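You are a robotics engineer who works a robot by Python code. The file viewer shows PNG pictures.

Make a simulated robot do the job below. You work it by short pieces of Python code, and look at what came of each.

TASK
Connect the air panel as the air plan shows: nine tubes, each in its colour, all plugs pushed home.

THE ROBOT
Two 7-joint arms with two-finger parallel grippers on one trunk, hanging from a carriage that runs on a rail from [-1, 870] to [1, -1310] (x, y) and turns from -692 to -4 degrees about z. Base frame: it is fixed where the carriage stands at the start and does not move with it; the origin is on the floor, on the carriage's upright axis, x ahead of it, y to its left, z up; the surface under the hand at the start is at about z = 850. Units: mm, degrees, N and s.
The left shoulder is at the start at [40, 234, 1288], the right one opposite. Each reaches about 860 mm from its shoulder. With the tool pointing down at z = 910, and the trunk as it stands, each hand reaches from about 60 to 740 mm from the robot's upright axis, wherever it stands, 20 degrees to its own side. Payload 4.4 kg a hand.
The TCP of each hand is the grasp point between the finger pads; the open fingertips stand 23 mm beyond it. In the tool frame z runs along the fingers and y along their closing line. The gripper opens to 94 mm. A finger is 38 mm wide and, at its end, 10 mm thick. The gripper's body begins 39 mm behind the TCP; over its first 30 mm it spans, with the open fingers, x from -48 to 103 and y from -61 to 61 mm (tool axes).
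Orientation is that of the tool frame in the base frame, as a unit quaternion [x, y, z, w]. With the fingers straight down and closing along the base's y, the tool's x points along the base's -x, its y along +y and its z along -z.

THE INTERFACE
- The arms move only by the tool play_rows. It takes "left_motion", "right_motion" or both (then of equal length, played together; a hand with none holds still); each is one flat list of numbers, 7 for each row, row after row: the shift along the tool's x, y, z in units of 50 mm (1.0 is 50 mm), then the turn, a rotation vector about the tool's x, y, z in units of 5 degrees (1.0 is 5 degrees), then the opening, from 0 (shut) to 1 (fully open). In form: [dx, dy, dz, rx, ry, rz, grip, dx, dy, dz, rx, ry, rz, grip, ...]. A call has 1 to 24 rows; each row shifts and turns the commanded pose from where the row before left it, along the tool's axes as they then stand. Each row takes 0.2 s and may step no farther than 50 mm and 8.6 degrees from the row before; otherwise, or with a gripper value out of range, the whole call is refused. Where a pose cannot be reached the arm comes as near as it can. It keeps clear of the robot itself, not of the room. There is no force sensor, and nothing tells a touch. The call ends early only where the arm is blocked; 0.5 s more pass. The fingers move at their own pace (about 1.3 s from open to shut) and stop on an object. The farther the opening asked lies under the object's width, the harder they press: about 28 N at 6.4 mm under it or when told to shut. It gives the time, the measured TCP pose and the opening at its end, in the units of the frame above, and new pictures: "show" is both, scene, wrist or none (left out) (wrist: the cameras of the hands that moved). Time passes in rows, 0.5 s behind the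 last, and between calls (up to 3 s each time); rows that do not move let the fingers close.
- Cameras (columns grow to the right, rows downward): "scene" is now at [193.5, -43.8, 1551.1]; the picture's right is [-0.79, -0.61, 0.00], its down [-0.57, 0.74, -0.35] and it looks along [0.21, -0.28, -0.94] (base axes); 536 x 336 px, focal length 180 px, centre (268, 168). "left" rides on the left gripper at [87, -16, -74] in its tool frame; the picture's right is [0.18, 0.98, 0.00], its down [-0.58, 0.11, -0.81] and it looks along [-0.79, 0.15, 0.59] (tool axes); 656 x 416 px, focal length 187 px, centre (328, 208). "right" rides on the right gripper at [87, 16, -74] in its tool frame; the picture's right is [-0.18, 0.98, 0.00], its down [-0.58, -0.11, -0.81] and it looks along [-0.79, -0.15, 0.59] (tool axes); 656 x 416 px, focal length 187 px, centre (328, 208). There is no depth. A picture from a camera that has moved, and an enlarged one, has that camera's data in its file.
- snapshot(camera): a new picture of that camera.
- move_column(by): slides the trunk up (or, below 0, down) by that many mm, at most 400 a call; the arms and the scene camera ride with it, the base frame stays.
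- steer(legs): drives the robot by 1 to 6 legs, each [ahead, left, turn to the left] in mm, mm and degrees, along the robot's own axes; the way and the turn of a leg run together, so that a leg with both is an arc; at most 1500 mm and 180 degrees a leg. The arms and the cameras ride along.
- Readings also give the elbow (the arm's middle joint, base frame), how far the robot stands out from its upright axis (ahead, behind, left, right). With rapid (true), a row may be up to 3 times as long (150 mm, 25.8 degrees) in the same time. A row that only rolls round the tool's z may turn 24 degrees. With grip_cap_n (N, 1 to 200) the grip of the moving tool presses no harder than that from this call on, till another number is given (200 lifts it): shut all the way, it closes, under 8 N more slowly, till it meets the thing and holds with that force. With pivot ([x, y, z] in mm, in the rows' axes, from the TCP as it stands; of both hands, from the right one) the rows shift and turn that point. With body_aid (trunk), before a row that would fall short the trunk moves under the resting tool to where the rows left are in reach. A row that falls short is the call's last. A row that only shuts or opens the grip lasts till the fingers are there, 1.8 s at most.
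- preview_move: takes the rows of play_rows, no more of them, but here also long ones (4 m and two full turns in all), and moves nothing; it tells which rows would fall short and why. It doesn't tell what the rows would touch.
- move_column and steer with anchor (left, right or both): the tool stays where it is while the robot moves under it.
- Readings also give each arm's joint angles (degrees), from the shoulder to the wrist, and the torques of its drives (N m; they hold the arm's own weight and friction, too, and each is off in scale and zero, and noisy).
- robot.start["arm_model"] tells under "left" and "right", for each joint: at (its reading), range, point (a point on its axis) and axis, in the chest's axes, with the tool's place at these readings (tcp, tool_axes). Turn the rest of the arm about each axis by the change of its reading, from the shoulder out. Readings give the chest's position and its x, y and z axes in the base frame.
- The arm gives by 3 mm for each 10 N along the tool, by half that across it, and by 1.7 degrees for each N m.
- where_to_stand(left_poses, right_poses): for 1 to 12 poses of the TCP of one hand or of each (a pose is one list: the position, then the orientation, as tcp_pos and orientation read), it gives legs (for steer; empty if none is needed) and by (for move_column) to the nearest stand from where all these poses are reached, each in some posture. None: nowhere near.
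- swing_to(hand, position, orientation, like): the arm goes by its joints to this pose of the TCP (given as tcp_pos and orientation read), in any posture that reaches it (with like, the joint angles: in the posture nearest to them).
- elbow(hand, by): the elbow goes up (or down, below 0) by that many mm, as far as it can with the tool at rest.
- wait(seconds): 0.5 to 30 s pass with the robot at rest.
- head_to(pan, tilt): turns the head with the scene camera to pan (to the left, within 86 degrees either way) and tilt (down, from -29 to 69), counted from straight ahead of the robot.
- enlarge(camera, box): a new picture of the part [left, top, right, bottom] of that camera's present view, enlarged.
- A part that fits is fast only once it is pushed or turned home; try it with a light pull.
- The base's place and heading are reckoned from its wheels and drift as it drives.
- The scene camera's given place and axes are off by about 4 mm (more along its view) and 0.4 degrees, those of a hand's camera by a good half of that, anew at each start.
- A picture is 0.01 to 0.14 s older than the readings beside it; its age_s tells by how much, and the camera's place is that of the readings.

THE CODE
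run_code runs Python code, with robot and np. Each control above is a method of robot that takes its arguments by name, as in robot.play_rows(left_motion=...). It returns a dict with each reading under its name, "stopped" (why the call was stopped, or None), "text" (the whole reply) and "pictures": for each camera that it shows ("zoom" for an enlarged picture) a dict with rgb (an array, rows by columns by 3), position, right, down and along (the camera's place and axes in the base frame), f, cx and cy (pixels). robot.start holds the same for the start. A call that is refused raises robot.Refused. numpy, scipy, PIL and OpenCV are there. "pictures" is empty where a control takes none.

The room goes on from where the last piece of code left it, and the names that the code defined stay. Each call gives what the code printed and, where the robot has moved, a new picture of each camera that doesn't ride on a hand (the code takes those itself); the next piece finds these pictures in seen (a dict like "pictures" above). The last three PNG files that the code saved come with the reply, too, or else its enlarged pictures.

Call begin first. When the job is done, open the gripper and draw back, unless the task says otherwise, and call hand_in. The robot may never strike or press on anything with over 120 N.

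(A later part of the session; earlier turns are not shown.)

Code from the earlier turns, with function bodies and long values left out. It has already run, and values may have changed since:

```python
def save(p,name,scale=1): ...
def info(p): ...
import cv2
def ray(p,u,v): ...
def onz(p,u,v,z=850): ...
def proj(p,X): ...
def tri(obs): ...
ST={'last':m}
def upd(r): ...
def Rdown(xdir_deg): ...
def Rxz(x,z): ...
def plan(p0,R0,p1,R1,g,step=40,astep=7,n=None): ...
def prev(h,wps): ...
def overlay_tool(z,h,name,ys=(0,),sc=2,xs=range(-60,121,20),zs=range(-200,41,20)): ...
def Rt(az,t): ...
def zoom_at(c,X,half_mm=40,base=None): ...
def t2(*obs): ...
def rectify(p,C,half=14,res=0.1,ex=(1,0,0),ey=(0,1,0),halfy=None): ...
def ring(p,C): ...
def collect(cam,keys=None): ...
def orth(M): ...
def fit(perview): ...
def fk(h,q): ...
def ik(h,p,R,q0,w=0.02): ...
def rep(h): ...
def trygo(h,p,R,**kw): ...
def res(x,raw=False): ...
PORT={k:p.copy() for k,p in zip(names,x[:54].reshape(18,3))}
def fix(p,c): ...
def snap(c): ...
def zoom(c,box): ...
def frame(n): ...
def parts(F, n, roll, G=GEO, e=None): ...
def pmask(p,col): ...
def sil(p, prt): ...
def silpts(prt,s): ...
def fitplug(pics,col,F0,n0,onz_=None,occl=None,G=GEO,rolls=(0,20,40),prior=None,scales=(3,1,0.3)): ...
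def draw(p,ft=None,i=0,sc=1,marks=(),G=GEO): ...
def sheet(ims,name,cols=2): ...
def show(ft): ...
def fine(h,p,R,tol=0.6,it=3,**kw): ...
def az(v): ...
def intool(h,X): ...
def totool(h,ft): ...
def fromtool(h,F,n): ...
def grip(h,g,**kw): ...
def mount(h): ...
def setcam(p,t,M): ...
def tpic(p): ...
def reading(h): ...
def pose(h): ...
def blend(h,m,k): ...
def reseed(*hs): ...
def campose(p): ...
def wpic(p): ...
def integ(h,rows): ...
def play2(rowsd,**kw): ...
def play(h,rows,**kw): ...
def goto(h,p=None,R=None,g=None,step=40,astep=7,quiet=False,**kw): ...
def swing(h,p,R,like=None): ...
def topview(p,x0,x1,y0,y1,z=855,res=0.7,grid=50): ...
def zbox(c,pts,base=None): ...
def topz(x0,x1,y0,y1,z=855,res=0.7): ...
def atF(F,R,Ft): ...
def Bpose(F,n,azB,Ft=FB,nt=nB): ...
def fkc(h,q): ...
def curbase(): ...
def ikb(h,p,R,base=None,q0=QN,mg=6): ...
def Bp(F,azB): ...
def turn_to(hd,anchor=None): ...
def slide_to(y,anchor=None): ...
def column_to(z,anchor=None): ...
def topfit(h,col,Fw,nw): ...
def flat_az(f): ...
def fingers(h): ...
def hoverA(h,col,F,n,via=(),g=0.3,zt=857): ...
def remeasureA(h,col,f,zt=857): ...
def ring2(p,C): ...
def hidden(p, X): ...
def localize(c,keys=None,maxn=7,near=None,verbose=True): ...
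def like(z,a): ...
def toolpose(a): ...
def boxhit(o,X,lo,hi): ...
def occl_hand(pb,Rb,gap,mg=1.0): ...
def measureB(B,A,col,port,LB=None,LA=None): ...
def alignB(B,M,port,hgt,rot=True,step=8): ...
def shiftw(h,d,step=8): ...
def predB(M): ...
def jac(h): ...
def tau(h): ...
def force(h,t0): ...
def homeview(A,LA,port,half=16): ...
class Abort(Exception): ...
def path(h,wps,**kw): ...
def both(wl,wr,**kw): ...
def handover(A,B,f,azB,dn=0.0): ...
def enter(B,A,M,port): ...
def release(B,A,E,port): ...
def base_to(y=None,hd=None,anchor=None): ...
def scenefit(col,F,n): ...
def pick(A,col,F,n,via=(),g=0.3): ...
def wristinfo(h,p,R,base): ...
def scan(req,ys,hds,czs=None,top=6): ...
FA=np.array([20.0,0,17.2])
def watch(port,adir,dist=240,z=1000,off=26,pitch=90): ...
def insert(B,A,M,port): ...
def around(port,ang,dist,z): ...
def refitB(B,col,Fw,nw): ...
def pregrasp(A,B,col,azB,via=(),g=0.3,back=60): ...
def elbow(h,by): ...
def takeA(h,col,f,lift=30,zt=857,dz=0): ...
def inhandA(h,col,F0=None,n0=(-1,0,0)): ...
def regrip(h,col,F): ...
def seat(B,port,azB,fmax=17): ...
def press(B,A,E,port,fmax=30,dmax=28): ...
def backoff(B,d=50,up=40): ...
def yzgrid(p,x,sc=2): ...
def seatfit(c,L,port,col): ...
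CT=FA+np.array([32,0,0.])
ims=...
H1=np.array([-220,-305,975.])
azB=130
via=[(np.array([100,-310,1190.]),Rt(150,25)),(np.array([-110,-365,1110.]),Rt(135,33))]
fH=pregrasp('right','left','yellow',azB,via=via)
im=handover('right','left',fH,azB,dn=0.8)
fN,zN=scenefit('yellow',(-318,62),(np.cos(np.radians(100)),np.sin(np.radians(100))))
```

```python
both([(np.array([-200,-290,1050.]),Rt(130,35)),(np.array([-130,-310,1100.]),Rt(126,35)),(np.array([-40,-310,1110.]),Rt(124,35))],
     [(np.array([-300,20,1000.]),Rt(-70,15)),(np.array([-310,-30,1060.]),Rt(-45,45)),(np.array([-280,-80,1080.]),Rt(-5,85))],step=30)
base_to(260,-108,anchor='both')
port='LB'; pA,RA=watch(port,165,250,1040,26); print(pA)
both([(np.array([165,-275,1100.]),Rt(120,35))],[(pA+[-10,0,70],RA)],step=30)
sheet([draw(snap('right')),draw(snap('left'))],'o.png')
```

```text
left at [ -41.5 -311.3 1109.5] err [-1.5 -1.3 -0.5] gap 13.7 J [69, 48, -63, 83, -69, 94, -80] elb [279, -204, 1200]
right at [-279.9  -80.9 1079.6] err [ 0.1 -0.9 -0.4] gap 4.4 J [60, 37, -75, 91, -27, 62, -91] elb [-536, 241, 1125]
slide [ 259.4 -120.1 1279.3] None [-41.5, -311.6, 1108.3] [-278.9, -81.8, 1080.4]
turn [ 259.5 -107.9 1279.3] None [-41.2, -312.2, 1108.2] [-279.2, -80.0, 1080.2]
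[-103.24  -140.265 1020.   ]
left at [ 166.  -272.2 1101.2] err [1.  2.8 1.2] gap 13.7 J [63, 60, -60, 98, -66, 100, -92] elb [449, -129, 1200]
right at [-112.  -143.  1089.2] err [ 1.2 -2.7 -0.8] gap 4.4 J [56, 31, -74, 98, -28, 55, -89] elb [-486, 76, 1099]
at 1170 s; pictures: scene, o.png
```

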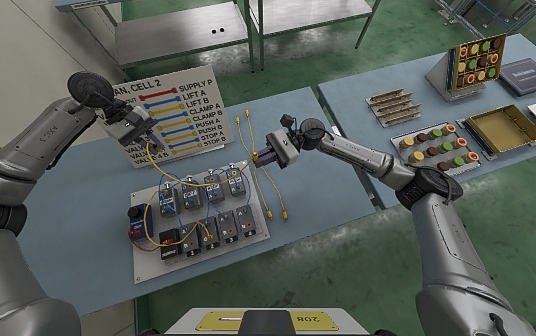

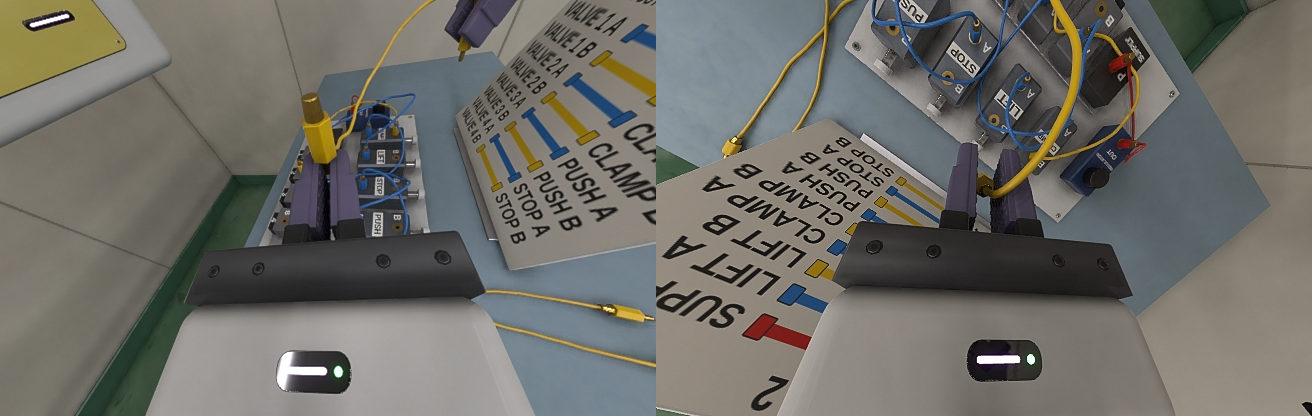

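```python
pB0,RB=Bp(PORT[port]+[-25,-65,50],120); pB,RB=Bp(PORT[port]+[8,-55,23],120)
both([(pB0+[0,-5,70],RB),(pB0,RB),(pB,RB)],[(pA+[-10,0,55],RA),(pA+[-5,0,25],RA),(pA+[0,0,15],RA)],step=20)
LB,_=localize('left',near=PORT[port],maxn=5); LA,_=localize('right',near=PORT[port],maxn=5)
M=measureB('left','right','yellow',port,LB,LA)
sheet([draw(snap('right')),draw(snap('left')),draw(zoom_at('right',PORT[port]+[0,-20,50],90)),draw(M['za'],M['f'])],'o.png')
```

```text
left at [ 165.2 -259.5  951.9] err [ 0.3  0.3 -0.5] gap 13.7 J [51, 57, -66, 93, -75, 87, -102] elb [440, -116, 1145]
right at [-103.8 -139.8 1036.1] err [-0.6  0.5  1.1] gap 4.4 J [52, 29, -76, 93, -30, 57, -94] elb [-466, 81, 1075]
localize left ['LB'] corr [-0.81 -1.18 -0.02 -0.01 -0.02 -0.01] res 0.0
localize right ['LB', 'PB', '3B', '4B'] corr [-2.02  1.67 -0.27 -0.01  0.09 -0.14] res 0.020000000000000004
plug {'F': array([ 162.35, -257.53,  919.58]), 'n': array([-0.,  0., -1.]), 'roll': 25.8, 'rms': 0.205, 'N': [54]}
 in tool [-15.1   0.   29.1] alpha 35.0  tip-port [  7.22 -55.84  10.41] F-port [  7.22 -55.84  23.41]
at 1173 s; pictures: scene, o.png
```

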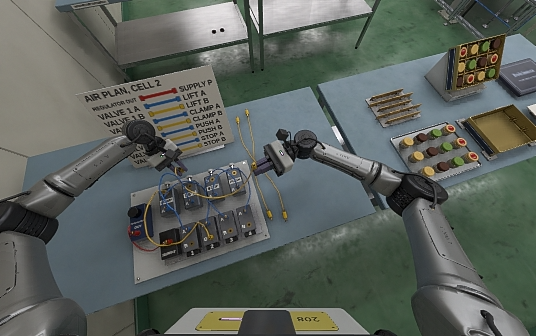

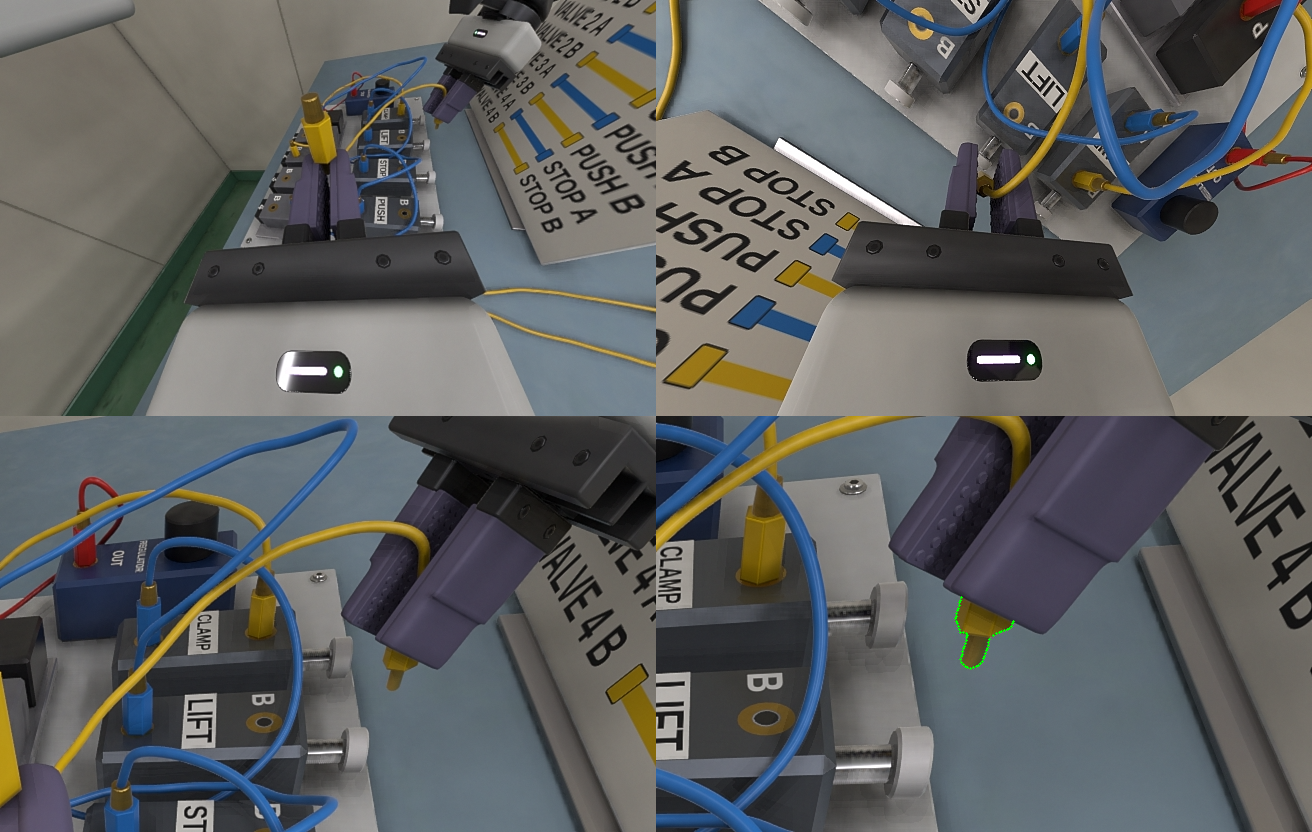

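```python
def alignOff(B,M,port,off,hgt,**k):
    PORT['tmp']=PORT[port]+np.array([off[0],off[1],0.])
    try: return alignB(B,M,'tmp',hgt,**k)
    finally: del PORT['tmp']
def relocB(B,M,port):
    LB,ob=localize(B,near=PORT[port],maxn=5); M=dict(M)
    if ob: ST['corrB']=toolpose(LB)[0]-pose(B)[0]; M['pb'],M['Rb']=toolpose(LB)
    else: M['pb'],M['Rb']=pose(B)[0]+ST['corrB'],pose(B)[1]
    M['LB']=LB; predB(M); print('tip-port',(M['tip']-PORT[port]).round(2)); return M
alignOff('left',M,port,(8,-20),5,step=5); M=relocB('left',M,port)
ims=[draw(zoom_at('right',PORT[port]+[0,-10,30],60)),draw(snap('left'))]
alignOff('left',M,port,(0,0),5,step=4); M=relocB('left',M,port)
ims+=[draw(like(zoom_at('right',PORT[port]+[0,-10,30],60,LA),LA),marks=[PORT[port]]),draw(snap('left'))]
sheet(ims,'o.png')
```

```text
localize left no rings
Traceback (most recent call last):
  File "code168", line 10, in <module>
    alignOff('left',M,port,(8,-20),5,step=5); M=relocB('left',M,port)
                                                ~~~~~~^^^^^^^^^^^^^^^
  File "code168", line 8, in relocB
    else: M['pb'],M['Rb']=pose(B)[0]+ST['corrB'],pose(B)[1]
                                     ~~^^^^^^^^^
KeyError: 'corrB'
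at 1175 s; pictures: scene, 2534_zoom.png, 2535_zoom.png
```

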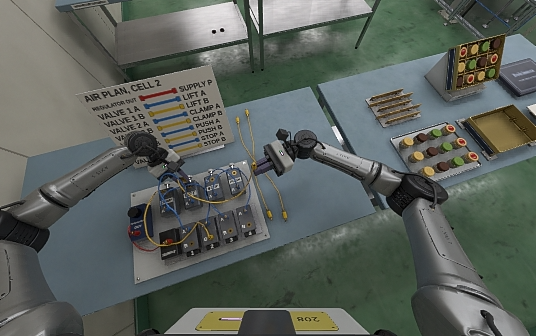

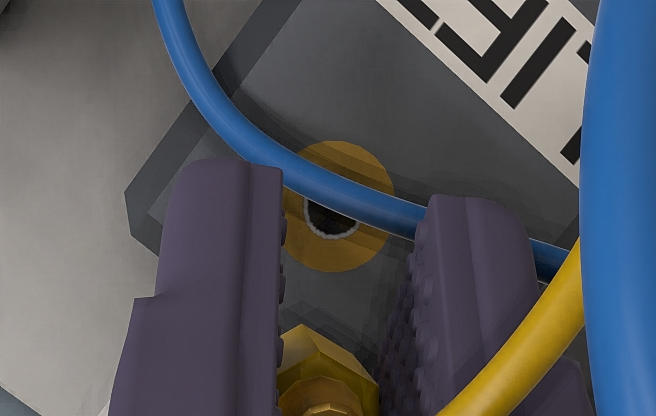

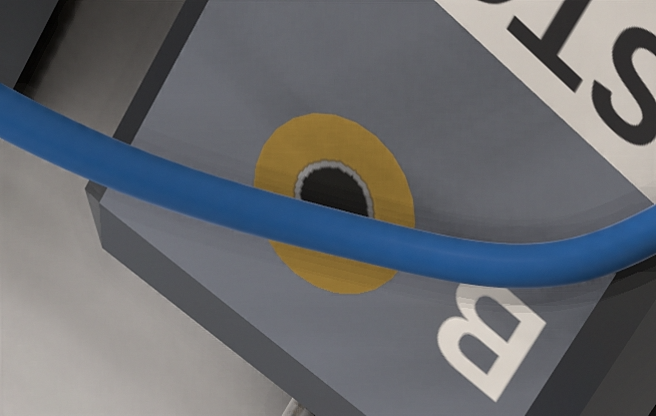

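```python
sheet([draw(snap('right')),draw(snap('left')),draw(zoom_at('right',PORT[port]+[0,-10,30],60))],'o.png')
```

```text
at 1175 s; pictures: o.png
```

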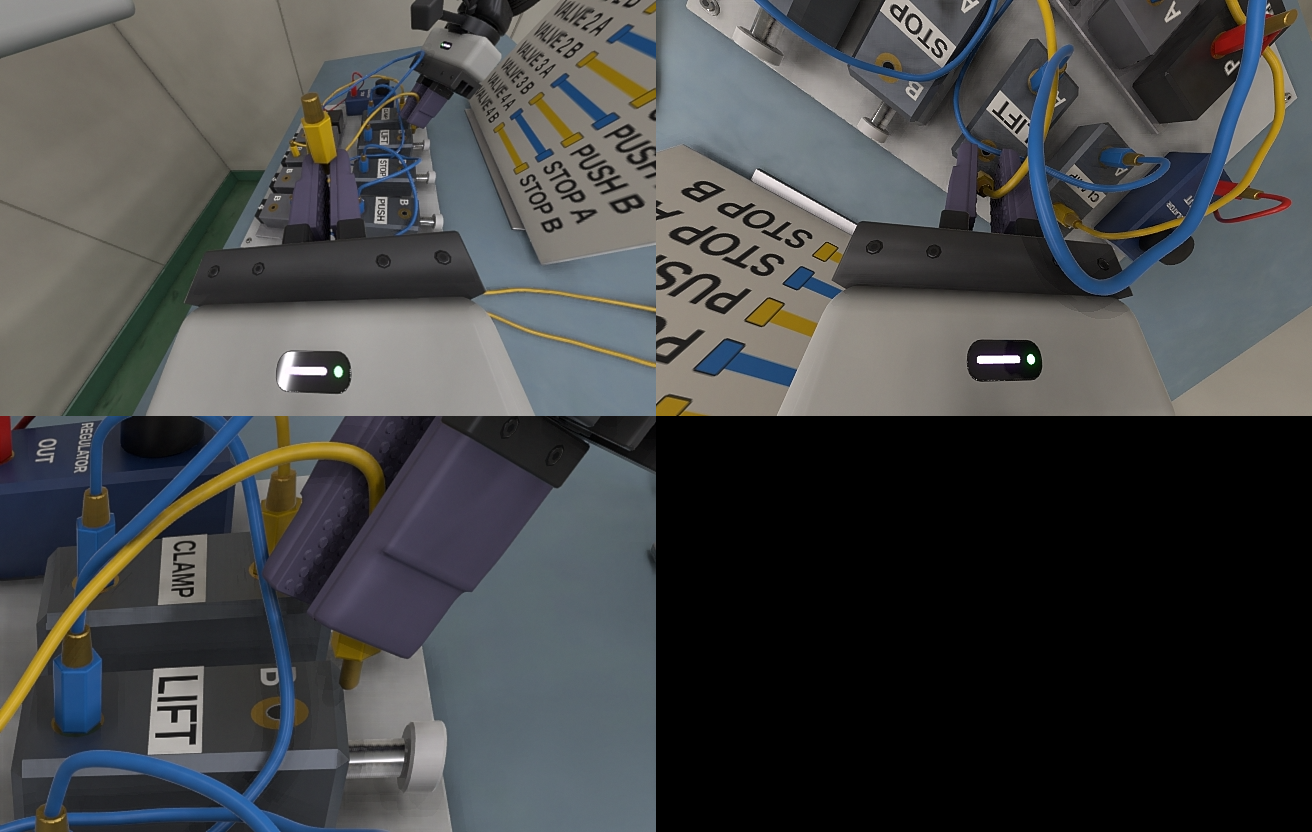

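```python
_ring2=ring2
def ring2(p,C):
    g=_ring2(p,C)
    if g is not None: return g
    im,gx,gy=rectify(p,C,20); f=im.astype(float); sc=(f[...,0]+f[...,1])/2-f[...,2]
    th=max(15,np.percentile(sc,94)*0.5)
    cs,_=cv2.findContours((sc>th).astype(np.uint8),cv2.RETR_EXTERNAL,cv2.CHAIN_APPROX_NONE)
    cs=[c[:,0,:] for c in cs if len(c)>50]
    if not cs: return None
    P_=np.concatenate(cs).astype(float); P_=P_[np.hypot(*(P_-200).T)<135]
    if len(P_)<200: return None
    rng=np.random.default_rng(0); bi=None
    for _ in range(600):
        q=P_[rng.choice(len(P_),3,replace=False)]
        try: s=np.linalg.solve(np.c_[2*q,np.ones(3)],(q**2).sum(1))
        except: continue
        r=np.sqrt(max(s[2]+s[0]**2+s[1]**2,0))
        if not 82<r<88: continue
        inl=np.abs(np.hypot(*(P_-s[:2]).T)-r)<2.0
        if bi is None or inl.sum()>bi.sum(): bi=inl
    if bi is None: return None
    q=P_[bi]; s=np.linalg.lstsq(np.c_[2*q,np.ones(len(q))],(q**2).sum(1),rcond=None)[0]; r=np.sqrt(s[2]+s[0]**2+s[1]**2)
    cov=len(set((np.degrees(np.arctan2(*(q-s[:2]).T))//10).astype(int)))/36
    if cov>0.55 and 81<r<89: return (np.array(C)+[gx[0]+s[0]*.1,gy[0]+s[1]*.1,0],r/5,cov)
ST['corrB']=np.array([-0.81,-1.18,0])
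M=relocB('left',M,port)
alignOff('left',M,port,(0,0),5,step=4); M=relocB('left',M,port)
ims=[draw(like(zoom_at('right',PORT[port]+[0,-10,20],40,LA),LA),marks=[PORT[port]]),draw(snap('left')),draw(snap('right'))]
sheet(ims,'o.png')
```

```text
localize left ['LB', 'SB'] corr [-0.68 -0.45 -0.59 -0.02  0.    0.02] res 0.020000000000000004
tip-port [  7.48 -19.82   3.44]
localize left ['SB'] corr [-0.37 -0.62  0.01 -0.   -0.01 -0.01] res 0.0
tip-port [ 0.62 -0.16  5.53]
at 1176 s; pictures: scene, o.png
```

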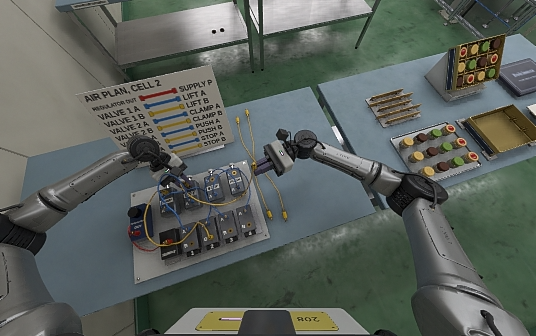

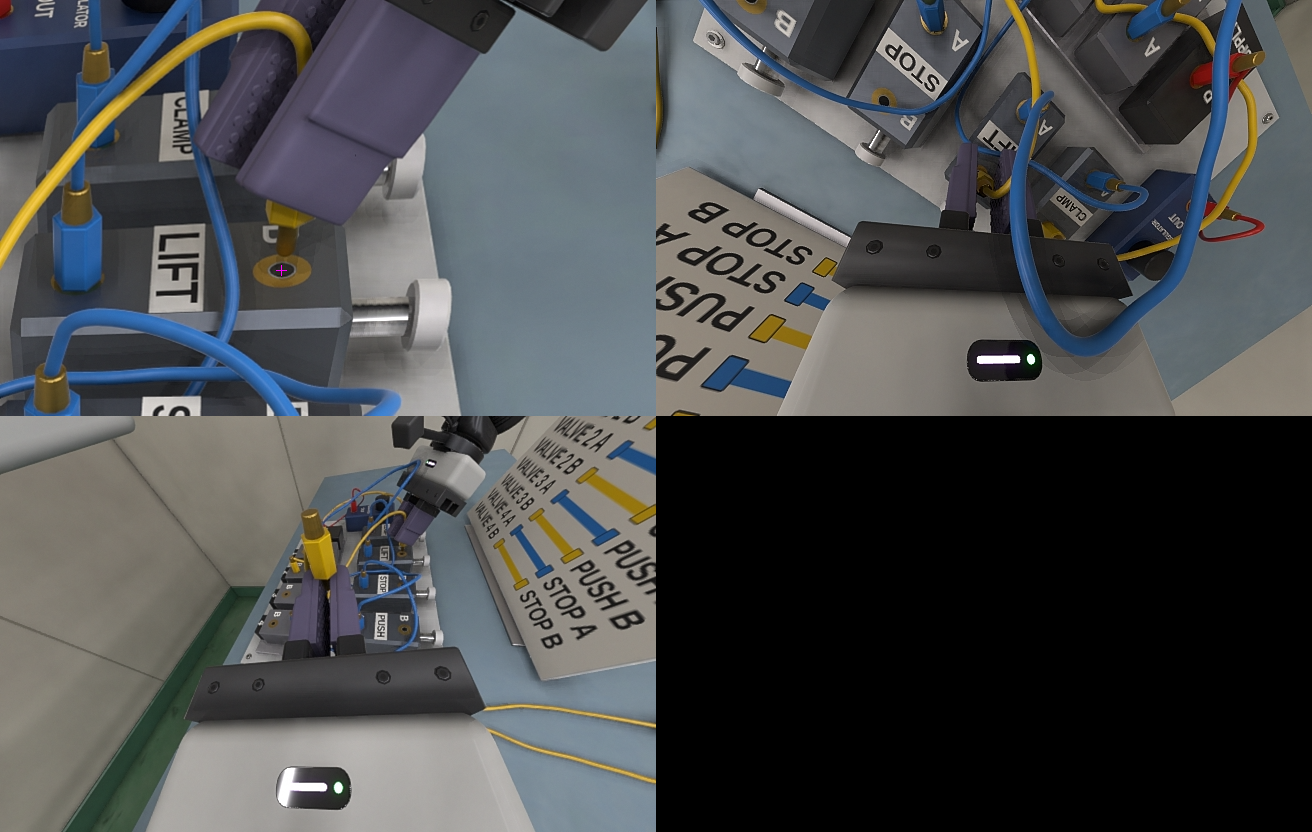

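```python
M2=measureB('left','right','yellow',port,M['LB'],None)
if M2['f']['rms']<0.26 and np.linalg.norm(M2['Ft']-M['Ft'])<1.5: 
    M2['Ft']=(M2['Ft']+M['Ft'])/2; M2['nt']=(M2['nt']+M['nt'])/2; M=M2
else: print('kept earlier fit')
insert('left','right',M,port)
```

```text
localize right ['LB', 'PB', '3B', '4B'] corr [-2.19  1.57 -0.22 -0.03  0.1  -0.11] res 0.020000000000000004
plug {'F': array([ 155.67, -201.73,  914.83]), 'n': array([ 0.005, -0.009, -1.   ]), 'roll': 24.8, 'rms': 0.257, 'N': [43]}
 in tool [-14.9   0.   29.1] alpha 35.6  tip-port [ 0.61 -0.16  5.66] F-port [ 0.54 -0.04 18.66]
localize left ['SB'] corr [-0.28 -0.74  0.01 -0.   -0.01 -0.01] res 0.0
tip-port [0.48 0.04 4.94] n [ 0.002 -0.002 -1.   ]
after 8 mm: dz -6.2 F [-0.9  1.2  3. ]
press [(5, -9.1, 11.4), (8, -10.9, 9.4), (11, -12.2, 14.8), (13, -12.2, 20.8), (15, -12.2, 26.2), (17, -12.2, 32.4)]
pull [(0.0, -2.0), (0.1, -9.8)]
last press 0.0 [ 2.  12.  32.6]
relaxed [-0.2 -0.3 -3. ]
Traceback (most recent call last):
  File "code171", line 5, in <module>
    insert('left','right',M,port)
    ~~~~~~^^^^^^^^^^^^^^^^^^^^^^^
  File "code75", line 22, in insert
    if not press(B,A,E,port): raise Abort('not held')
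                              ^^^^^^^^^^^^^^^^^^^^^^^
Abort: not held
at 1187 s; pictures: scene, o.png
```

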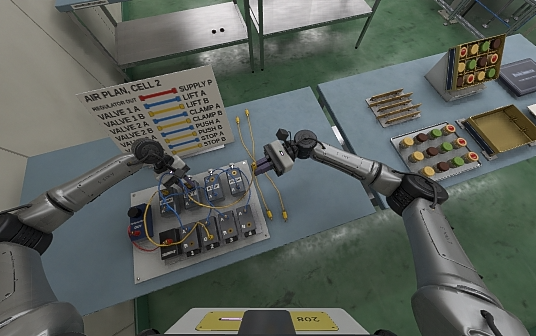

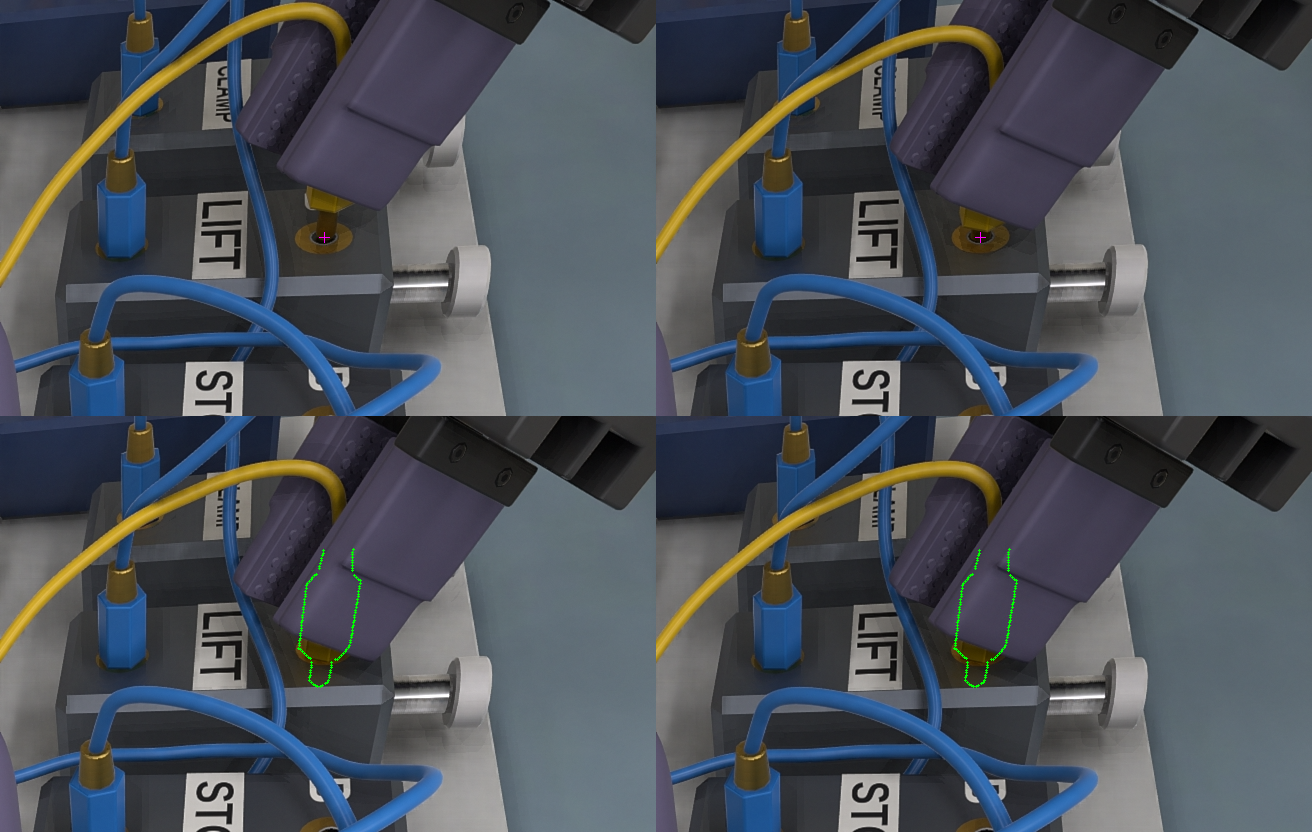

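```python
E=ST['E']; shiftw('left',[0,0,-4],step=2); print(force('left',E['t0']).round(1)); shiftw('left',[0,0,2],step=2); reseed('left')
im=release('left','right',E,port)
LA,_=localize('right',near=PORT[port],maxn=5)
f1,z1=seatfit('right',LA,port,'yellow')
sheet([im,draw(z1),draw(snap('left')),draw(snap('right'))],'o.png')
```

```text
[ 0.9  3.3 10.6]
left gap 25.6 None
left at [ 182.4 -247.8  968.9] err [ 0.2  0.4 -0.9] ang 0.0 gap 25.7 J [51, 61, -66, 97, -74, 87, -102] elb [459, -105, 1159]
localize right ['PB', '3B', '4B'] corr [-1.65  0.94 -0.61 -0.09  0.04 -0.07] res 0.03
LB F-port [-0.01 -0.14 -0.66] rms 0.35
at 1191 s; pictures: scene, o.png
```

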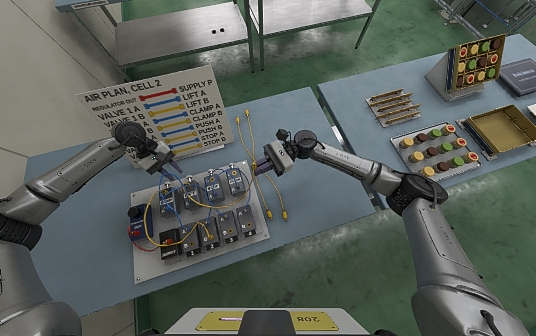

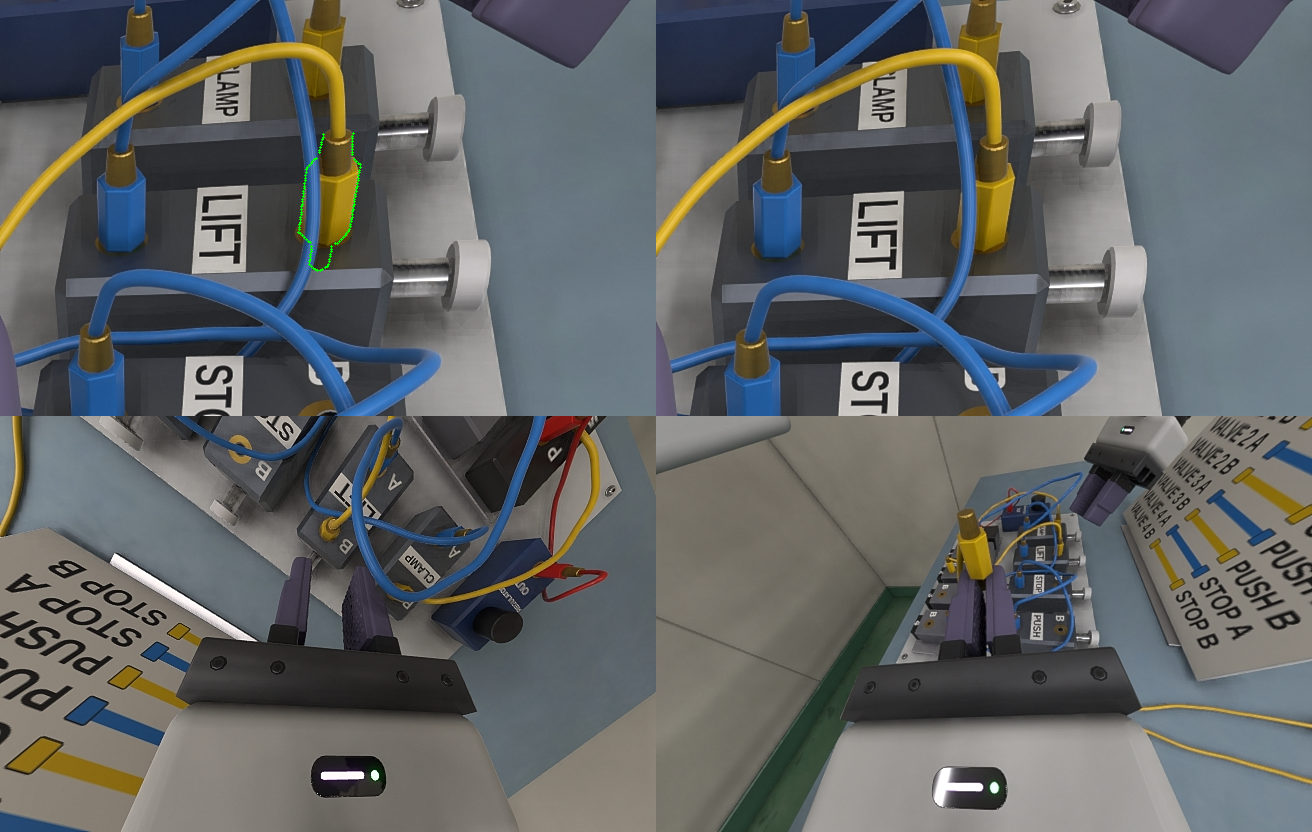

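```python
path('left',[(np.array([200,-280,1000.]),Rt(120,35)),(np.array([230,-300,1100.]),Rt(125,35)),(np.array([380,-230,1150.]),Rt(175,35))],step=40)
z=zoom_at('scene',[70,-110,930],150); sheet([draw(z,sc=2)],'o.png')
```

```text
left at [ 379.8 -229.8 1147.9] err [-0.2  0.2 -2.1] ang 0.59 gap 25.7 J [53, 102, -60, 107, -50, 72, -78] elb [573, 67, 1324]
at 1194 s; pictures: scene, o.png
```

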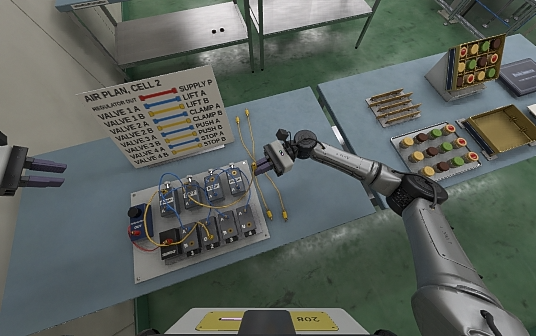

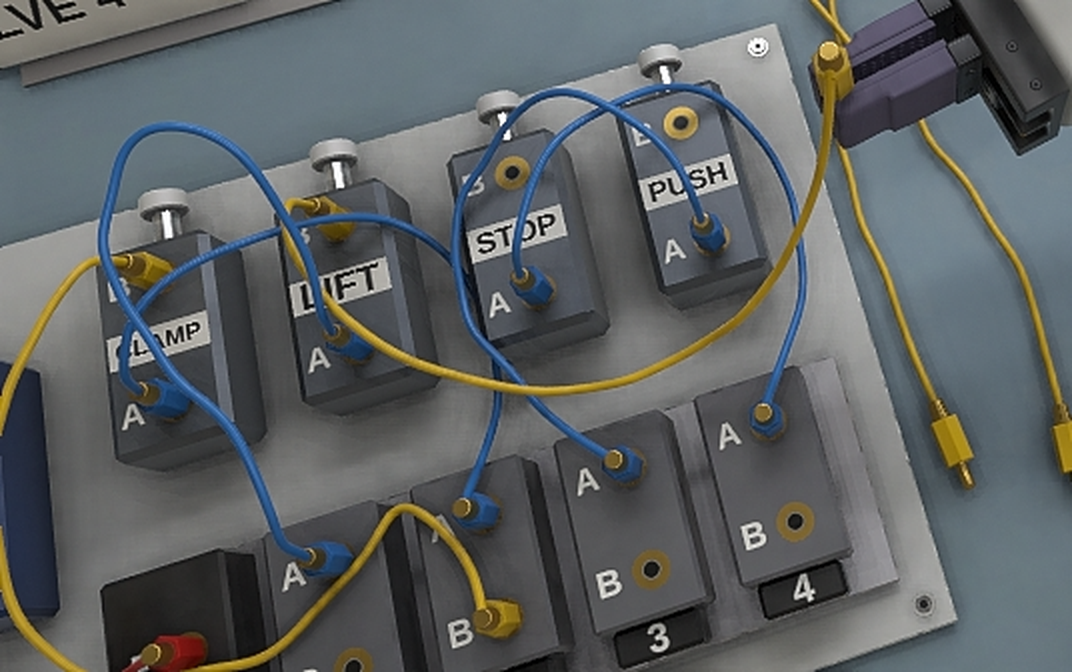

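```python
def arc(port,ang,r,z,psi=2,pitch=90): return atF(around(port,ang,r,z),Rt(psi,pitch),CT)
path('right',[arc(port,165,300,1110,0,80),arc(port,163,345,1100,-5,70)],step=15)
ims=[draw(snap('right'))]
base_to(420,None,anchor='right'); base_to(None,-100,anchor='both')
path('right',[arc(port,145,350,1095,-10,70),arc(port,130,355,1085,-12,70)],step=15)
ims+=[draw(snap('right')),draw(zoom_at('scene',[30,-70,980],170))]
sheet(ims,'o.png')
```

```text
right at [-209.   -98.1 1057.8] err [-0.4 -0.2  0.8] ang 0.26 gap 4.4 J [62, 51, -84, 114, -43, 40, -77] elb [-570, 160, 1165]
slide [ 419.3 -107.9 1277.1] None [379.9, -70.6, 1147.3] [-207.8, -98.0, 1058.2]
turn [ 419.3 -100.  1277.1] None [378.5, -69.9, 1147.9] [-208.3, -98.0, 1058.1]
right at [-107.4   75.8 1041. ] err [-1.1 -1.5 -1. ] ang 0.23 gap 4.4 J [76, 49, -110, 128, -70, 4, -47] elb [-544, 215, 1206]
at 1205 s; pictures: scene, o.png
```

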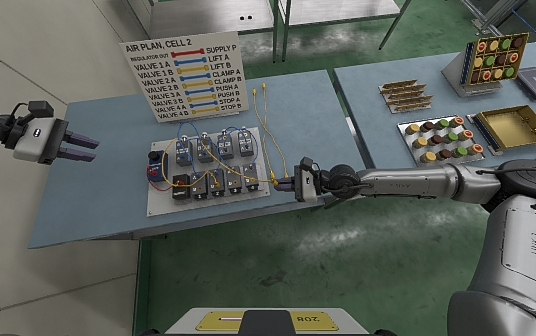

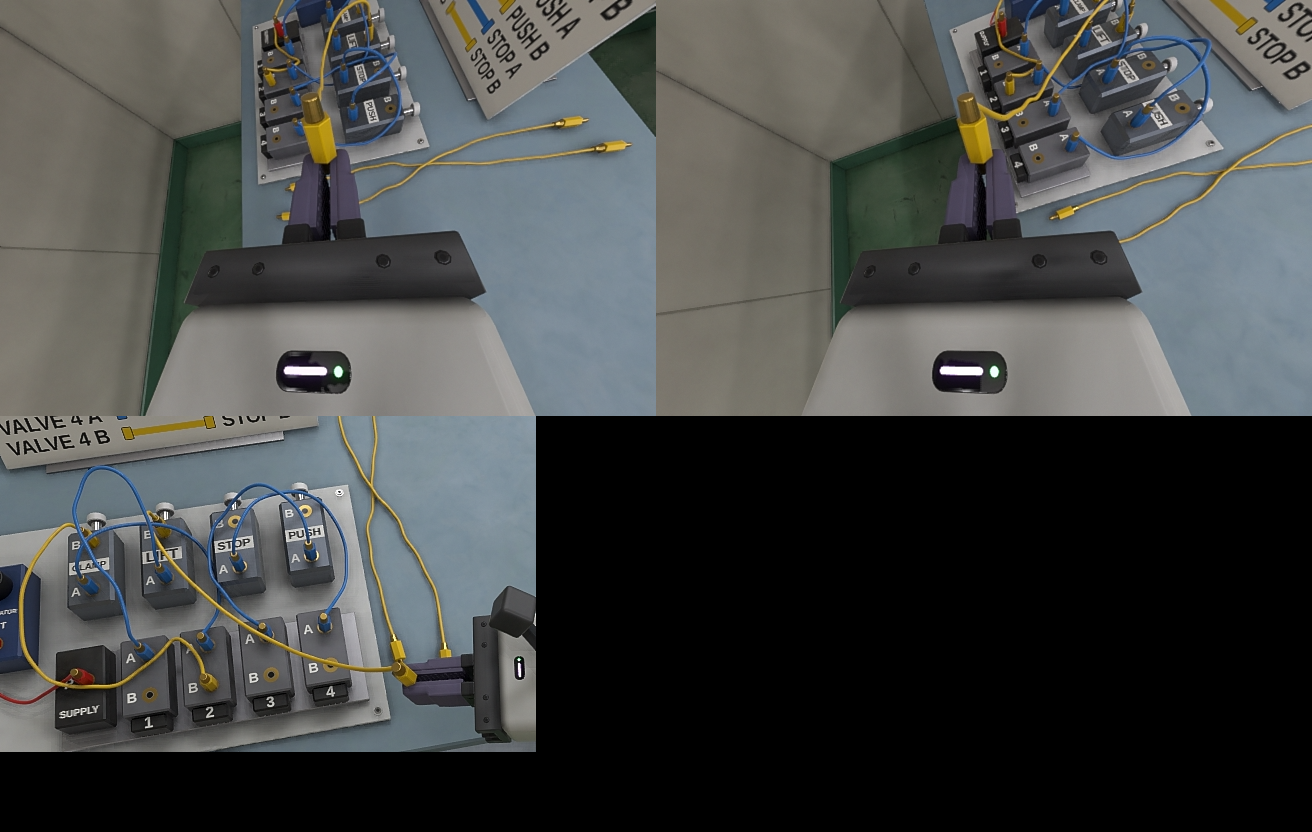

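```python
base_to(620,None,anchor='right'); base_to(None,-86,anchor='both')
path('right',[arc(port,115,365,1070,-8,75),arc(port,100,375,1045,0,85),arc(port,89,382,1030,4,90)],step=15)
rep('left')
azB2=-106
via=[(np.array([330,220,1100.]),Rt(215,40)),(np.array([240,275,1050.]),Rt(245,36))]
fH=pregrasp('right','left','yellow',azB2,via=via)
```

```text
slide [ 620.2 -100.1 1275.9] None [377.9, 130.5, 1147.9] [-107.6, 76.2, 1041.4]
turn [ 620.5  -86.1 1275.9] None [376.8, 129.8, 1147.9] [-108.7, 77.6, 1040.4]
right at [145.2 179.5 980.4] err [0.6 0.4 2.4] ang 0.21 gap 4.4 J [39, 18, -68, 89, -48, 28, -89] elb [-305, 319, 1000]
left [376.9, 129.9, 1148.0] [0.041, 0.954, 0.012, -0.298] J [64.7, 60.7, -53.2, 92.8, -68.9, 92.2, -67.2] elb [564.9, 426.8, 1201.9] gap 25.7 stop None
inhand A {'F': array([19.64,  0.38, 17.61]), 'n': array([-1.   , -0.006, -0.02 ]), 'roll': 11.2, 'rms': 0.246, 'N': [99]}
NOT REACHABLE left left hand would fall short: row 2, 3 (row 2: joint 4 at its end (1 is at the shoulder); short by 30.0 mm and 8.0 degrees; another posture of the arm reaches the last pose; with body_aid the robot looks for a place from which the rows are in reach)
Traceback (most recent call last):
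  File "code175", line 6, in <module>
    fH=pregrasp('right','left','yellow',azB2,via=via)
  File "code82", line 8, in pregrasp
    path(B,list(via)+[(pB-RB.apply(uB)*back-nw*2,RB)],step=30)
    ~~~~^^^^^^^^^^^^^^^^^^^^^^^^^^^^^^^^^^^^^^^^^^^^^^^^^^^^^^
  File "code58", line 5, in path
    if not _path(h,wps,**kw): raise Abort('path '+h)
                              ^^^^^^^^^^^^^^^^^^^^^^
Abort: path left
at 1218 s; pictures: scene, 2617_zoom.png
```

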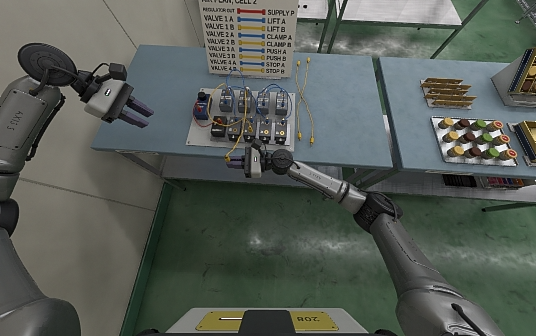

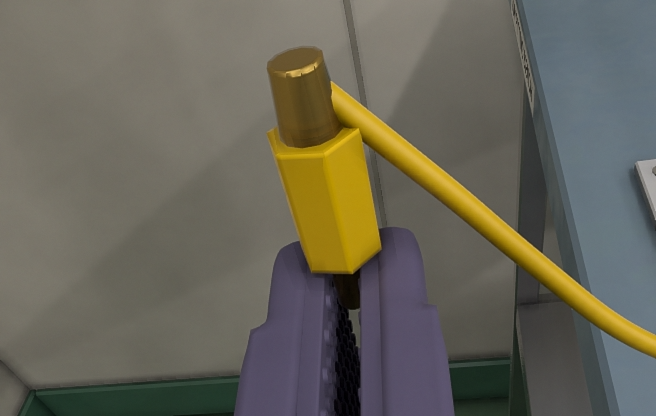

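```python
base_to(685,None,anchor='both'); base_to(None,-82,anchor='both')
via=[(np.array([320,200,1090.]),Rt(215,40)),(np.array([230,255,1045.]),Rt(245,36))]
fH=pregrasp('right','left','yellow',azB2,via=via)
```

```text
slide [ 686.1  -86.1 1275.5] None [376.7, 130.3, 1148.0] [144.7, 179.8, 980.6]
turn [ 686.4  -81.9 1275.5] None [376.6, 131.2, 1148.0] [145.6, 179.8, 979.0]
inhand A {'F': array([19.66,  0.38, 17.55]), 'n': array([-1.   , -0.005, -0.025]), 'roll': 11.4, 'rms': 0.247, 'N': [99]}
left at [ 181.6  241.8 1032.5] err [ 0.  -0.4 -0.8] ang 0.21 gap 28.7 J [49, 41, -63, 127, -141, 81, 50] elb [495, 475, 1089]
refit {'F': array([161.6 , 181.35, 998.39]), 'n': array([-0.009, -0.002, -1.   ]), 'roll': 8.5, 'rms': 0.158, 'N': [66]} shift [-1.5  0.2  0. ]
at 1225 s; pictures: scene, o.png
```

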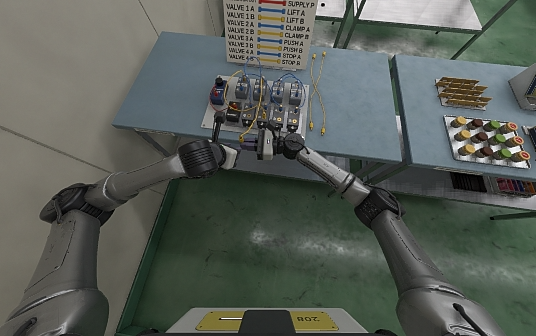

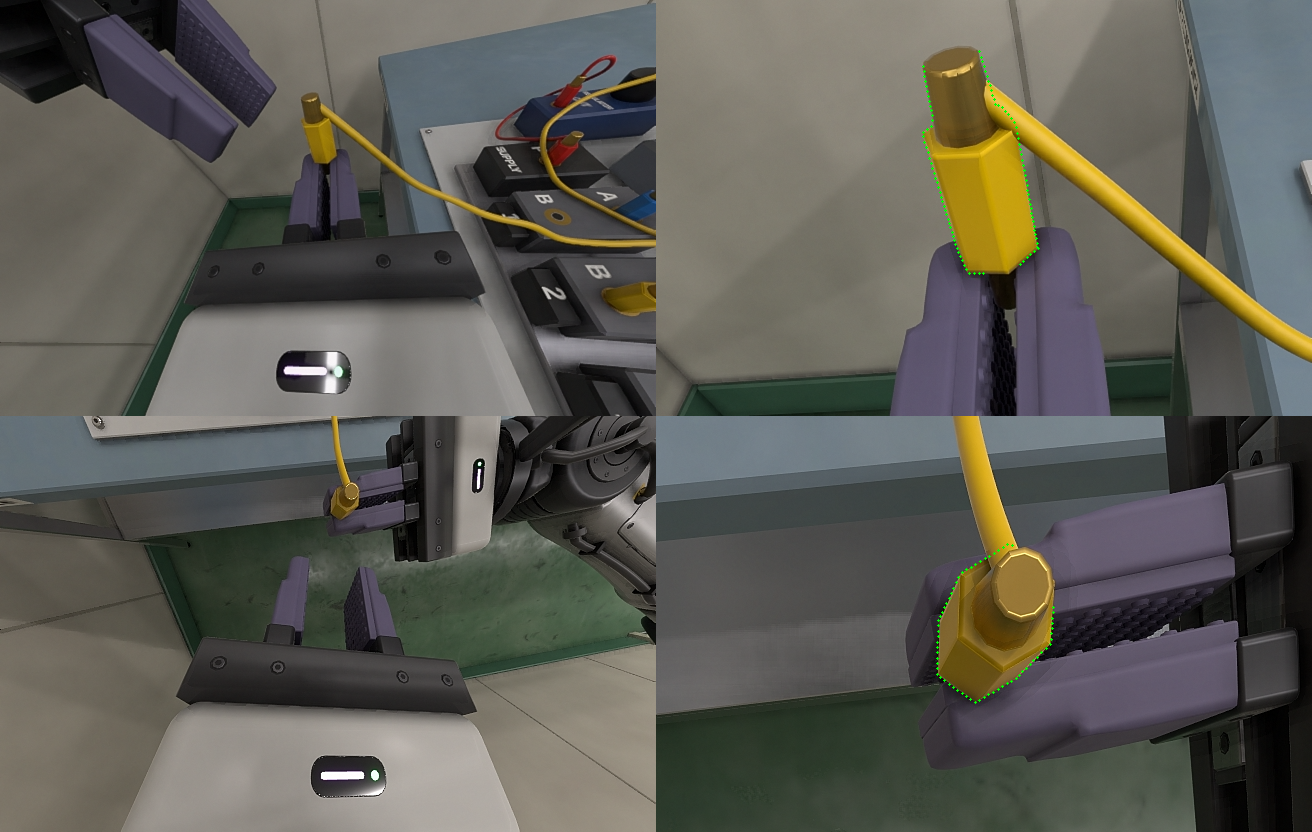

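```python
im=handover('right','left',fH,azB2,dn=0.8)
port='1B'; pW,RW=watch(port,150,170,965,0)
path('right',[(np.array([30,170,975.]),Rt(-10,90)),(pW,RW)],step=30)
base_to(600,None,anchor='both')
ims=[]
for Fp,az_ in [([175,120,985],-106),([185,70,975],-106),([188,25,970],-106)]:
    path('left',[Bp(np.array(Fp,float),az_)],step=15)
    ims+= [draw(snap('right')),draw(snap('left'))]
sheet(ims,'o.png')
```

```text
left at [ 161.6  184.4 1032.8] err [-1.3 -0.5  2. ] ang 0.38 gap 28.7 J [53, 34, -63, 116, -140, 80, 46] elb [459, 442, 1090]
left gap 13.7 None
right gap 27.9 None
right at [ 94.4 175.1 973.8] err [-1.3 -1.2 -1. ] ang 0.27 gap 27.9 J [38, 23, -58, 83, -43, 39, -92] elb [-319, 368, 1008]
right at [ 18.7  92.7 945.8] err [0.2 0.4 0.8] ang 0.2 gap 27.9 J [28, 25, -46, 84, -46, 14, -96] elb [-341, 412, 977]
slide [ 602.3  -81.9 1275.5] None [163.2, 186.7, 1030.9] [18.7, 93.9, 944.7]
left at [ 176.4  122.4 1018.4] err [ 0.4 -1.1  0.2] ang 0.23 gap 13.7 J [50, 37, -64, 120, -142, 79, 47] elb [479, 377, 1083]
left at [ 185.7   73.4 1008.4] err [-0.3 -0.1  0.2] ang 0.23 gap 13.7 J [52, 35, -63, 110, -140, 75, 41] elb [466, 361, 1088]
left at [ 188.6   28.8 1004.8] err [-0.4  0.3  1.6] ang 0.34 gap 13.7 J [54, 31, -63, 100, -138, 71, 36] elb [448, 343, 1093]
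at 1238 s; pictures: scene, o.png
```

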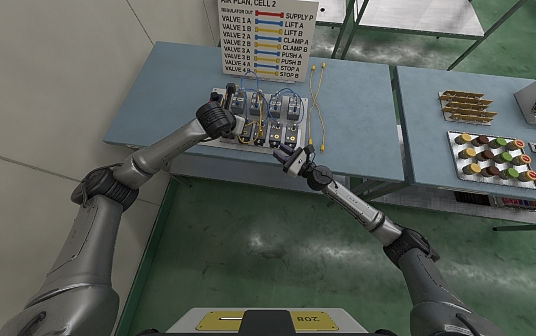

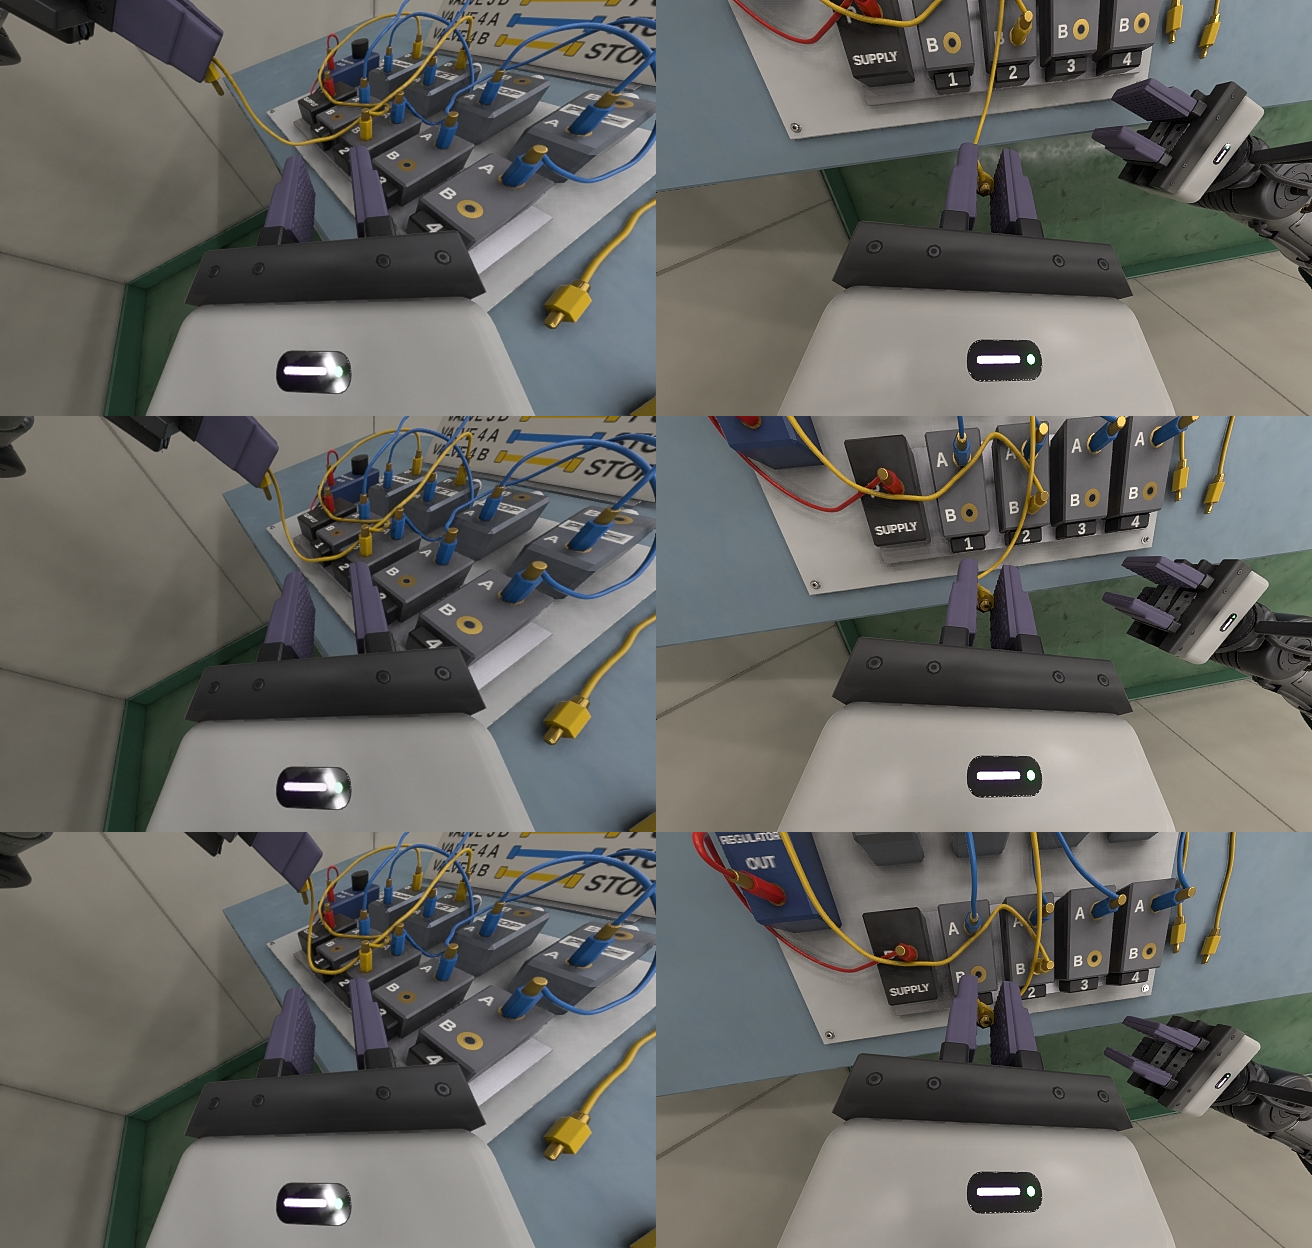

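```python
ims=[]
path('left',[Bp(np.array([180,110,985.]),-104),Bp(np.array([175,190,965.]),-102),Bp(np.array([175,200,900.]),-102)],step=15)
path('right',[(pW+[-20,25,-10],Rt(-15,90))],step=20)
ims+= [draw(snap('right')),draw(snap('left'))]
for Fp,az_ in [([176,165,875],-102),([178,125,875],-102)]:
    path('left',[Bp(np.array(Fp,float),az_)],step=10)
    ims+= [draw(snap('right')),draw(snap('left'))]
sheet(ims,'o.png')
```

```text
left at [176.  203.6 933.5] err [0.2 0.1 0.3] ang 0.12 gap 13.7 J [37, 41, -70, 127, -159, 78, 57] elb [488, 437, 1044]
right at [ -2.  117.2 936.1] err [-0.5 -0.1  1.1] ang 0.24 gap 27.9 J [19, 34, -47, 98, -46, 23, -97] elb [-394, 375, 974]
left at [177.2 168.7 909.5] err [0.4 0.2 1.3] ang 0.2 gap 13.7 J [38, 39, -71, 119, -159, 72, 55] elb [474, 424, 1040]
left at [178.5 127.3 908.5] err [-0.3 -1.2  0.3] ang 0.47 gap 13.7 J [41, 36, -69, 112, -155, 70, 51] elb [462, 405, 1042]
at 1246 s; pictures: scene, o.png
```

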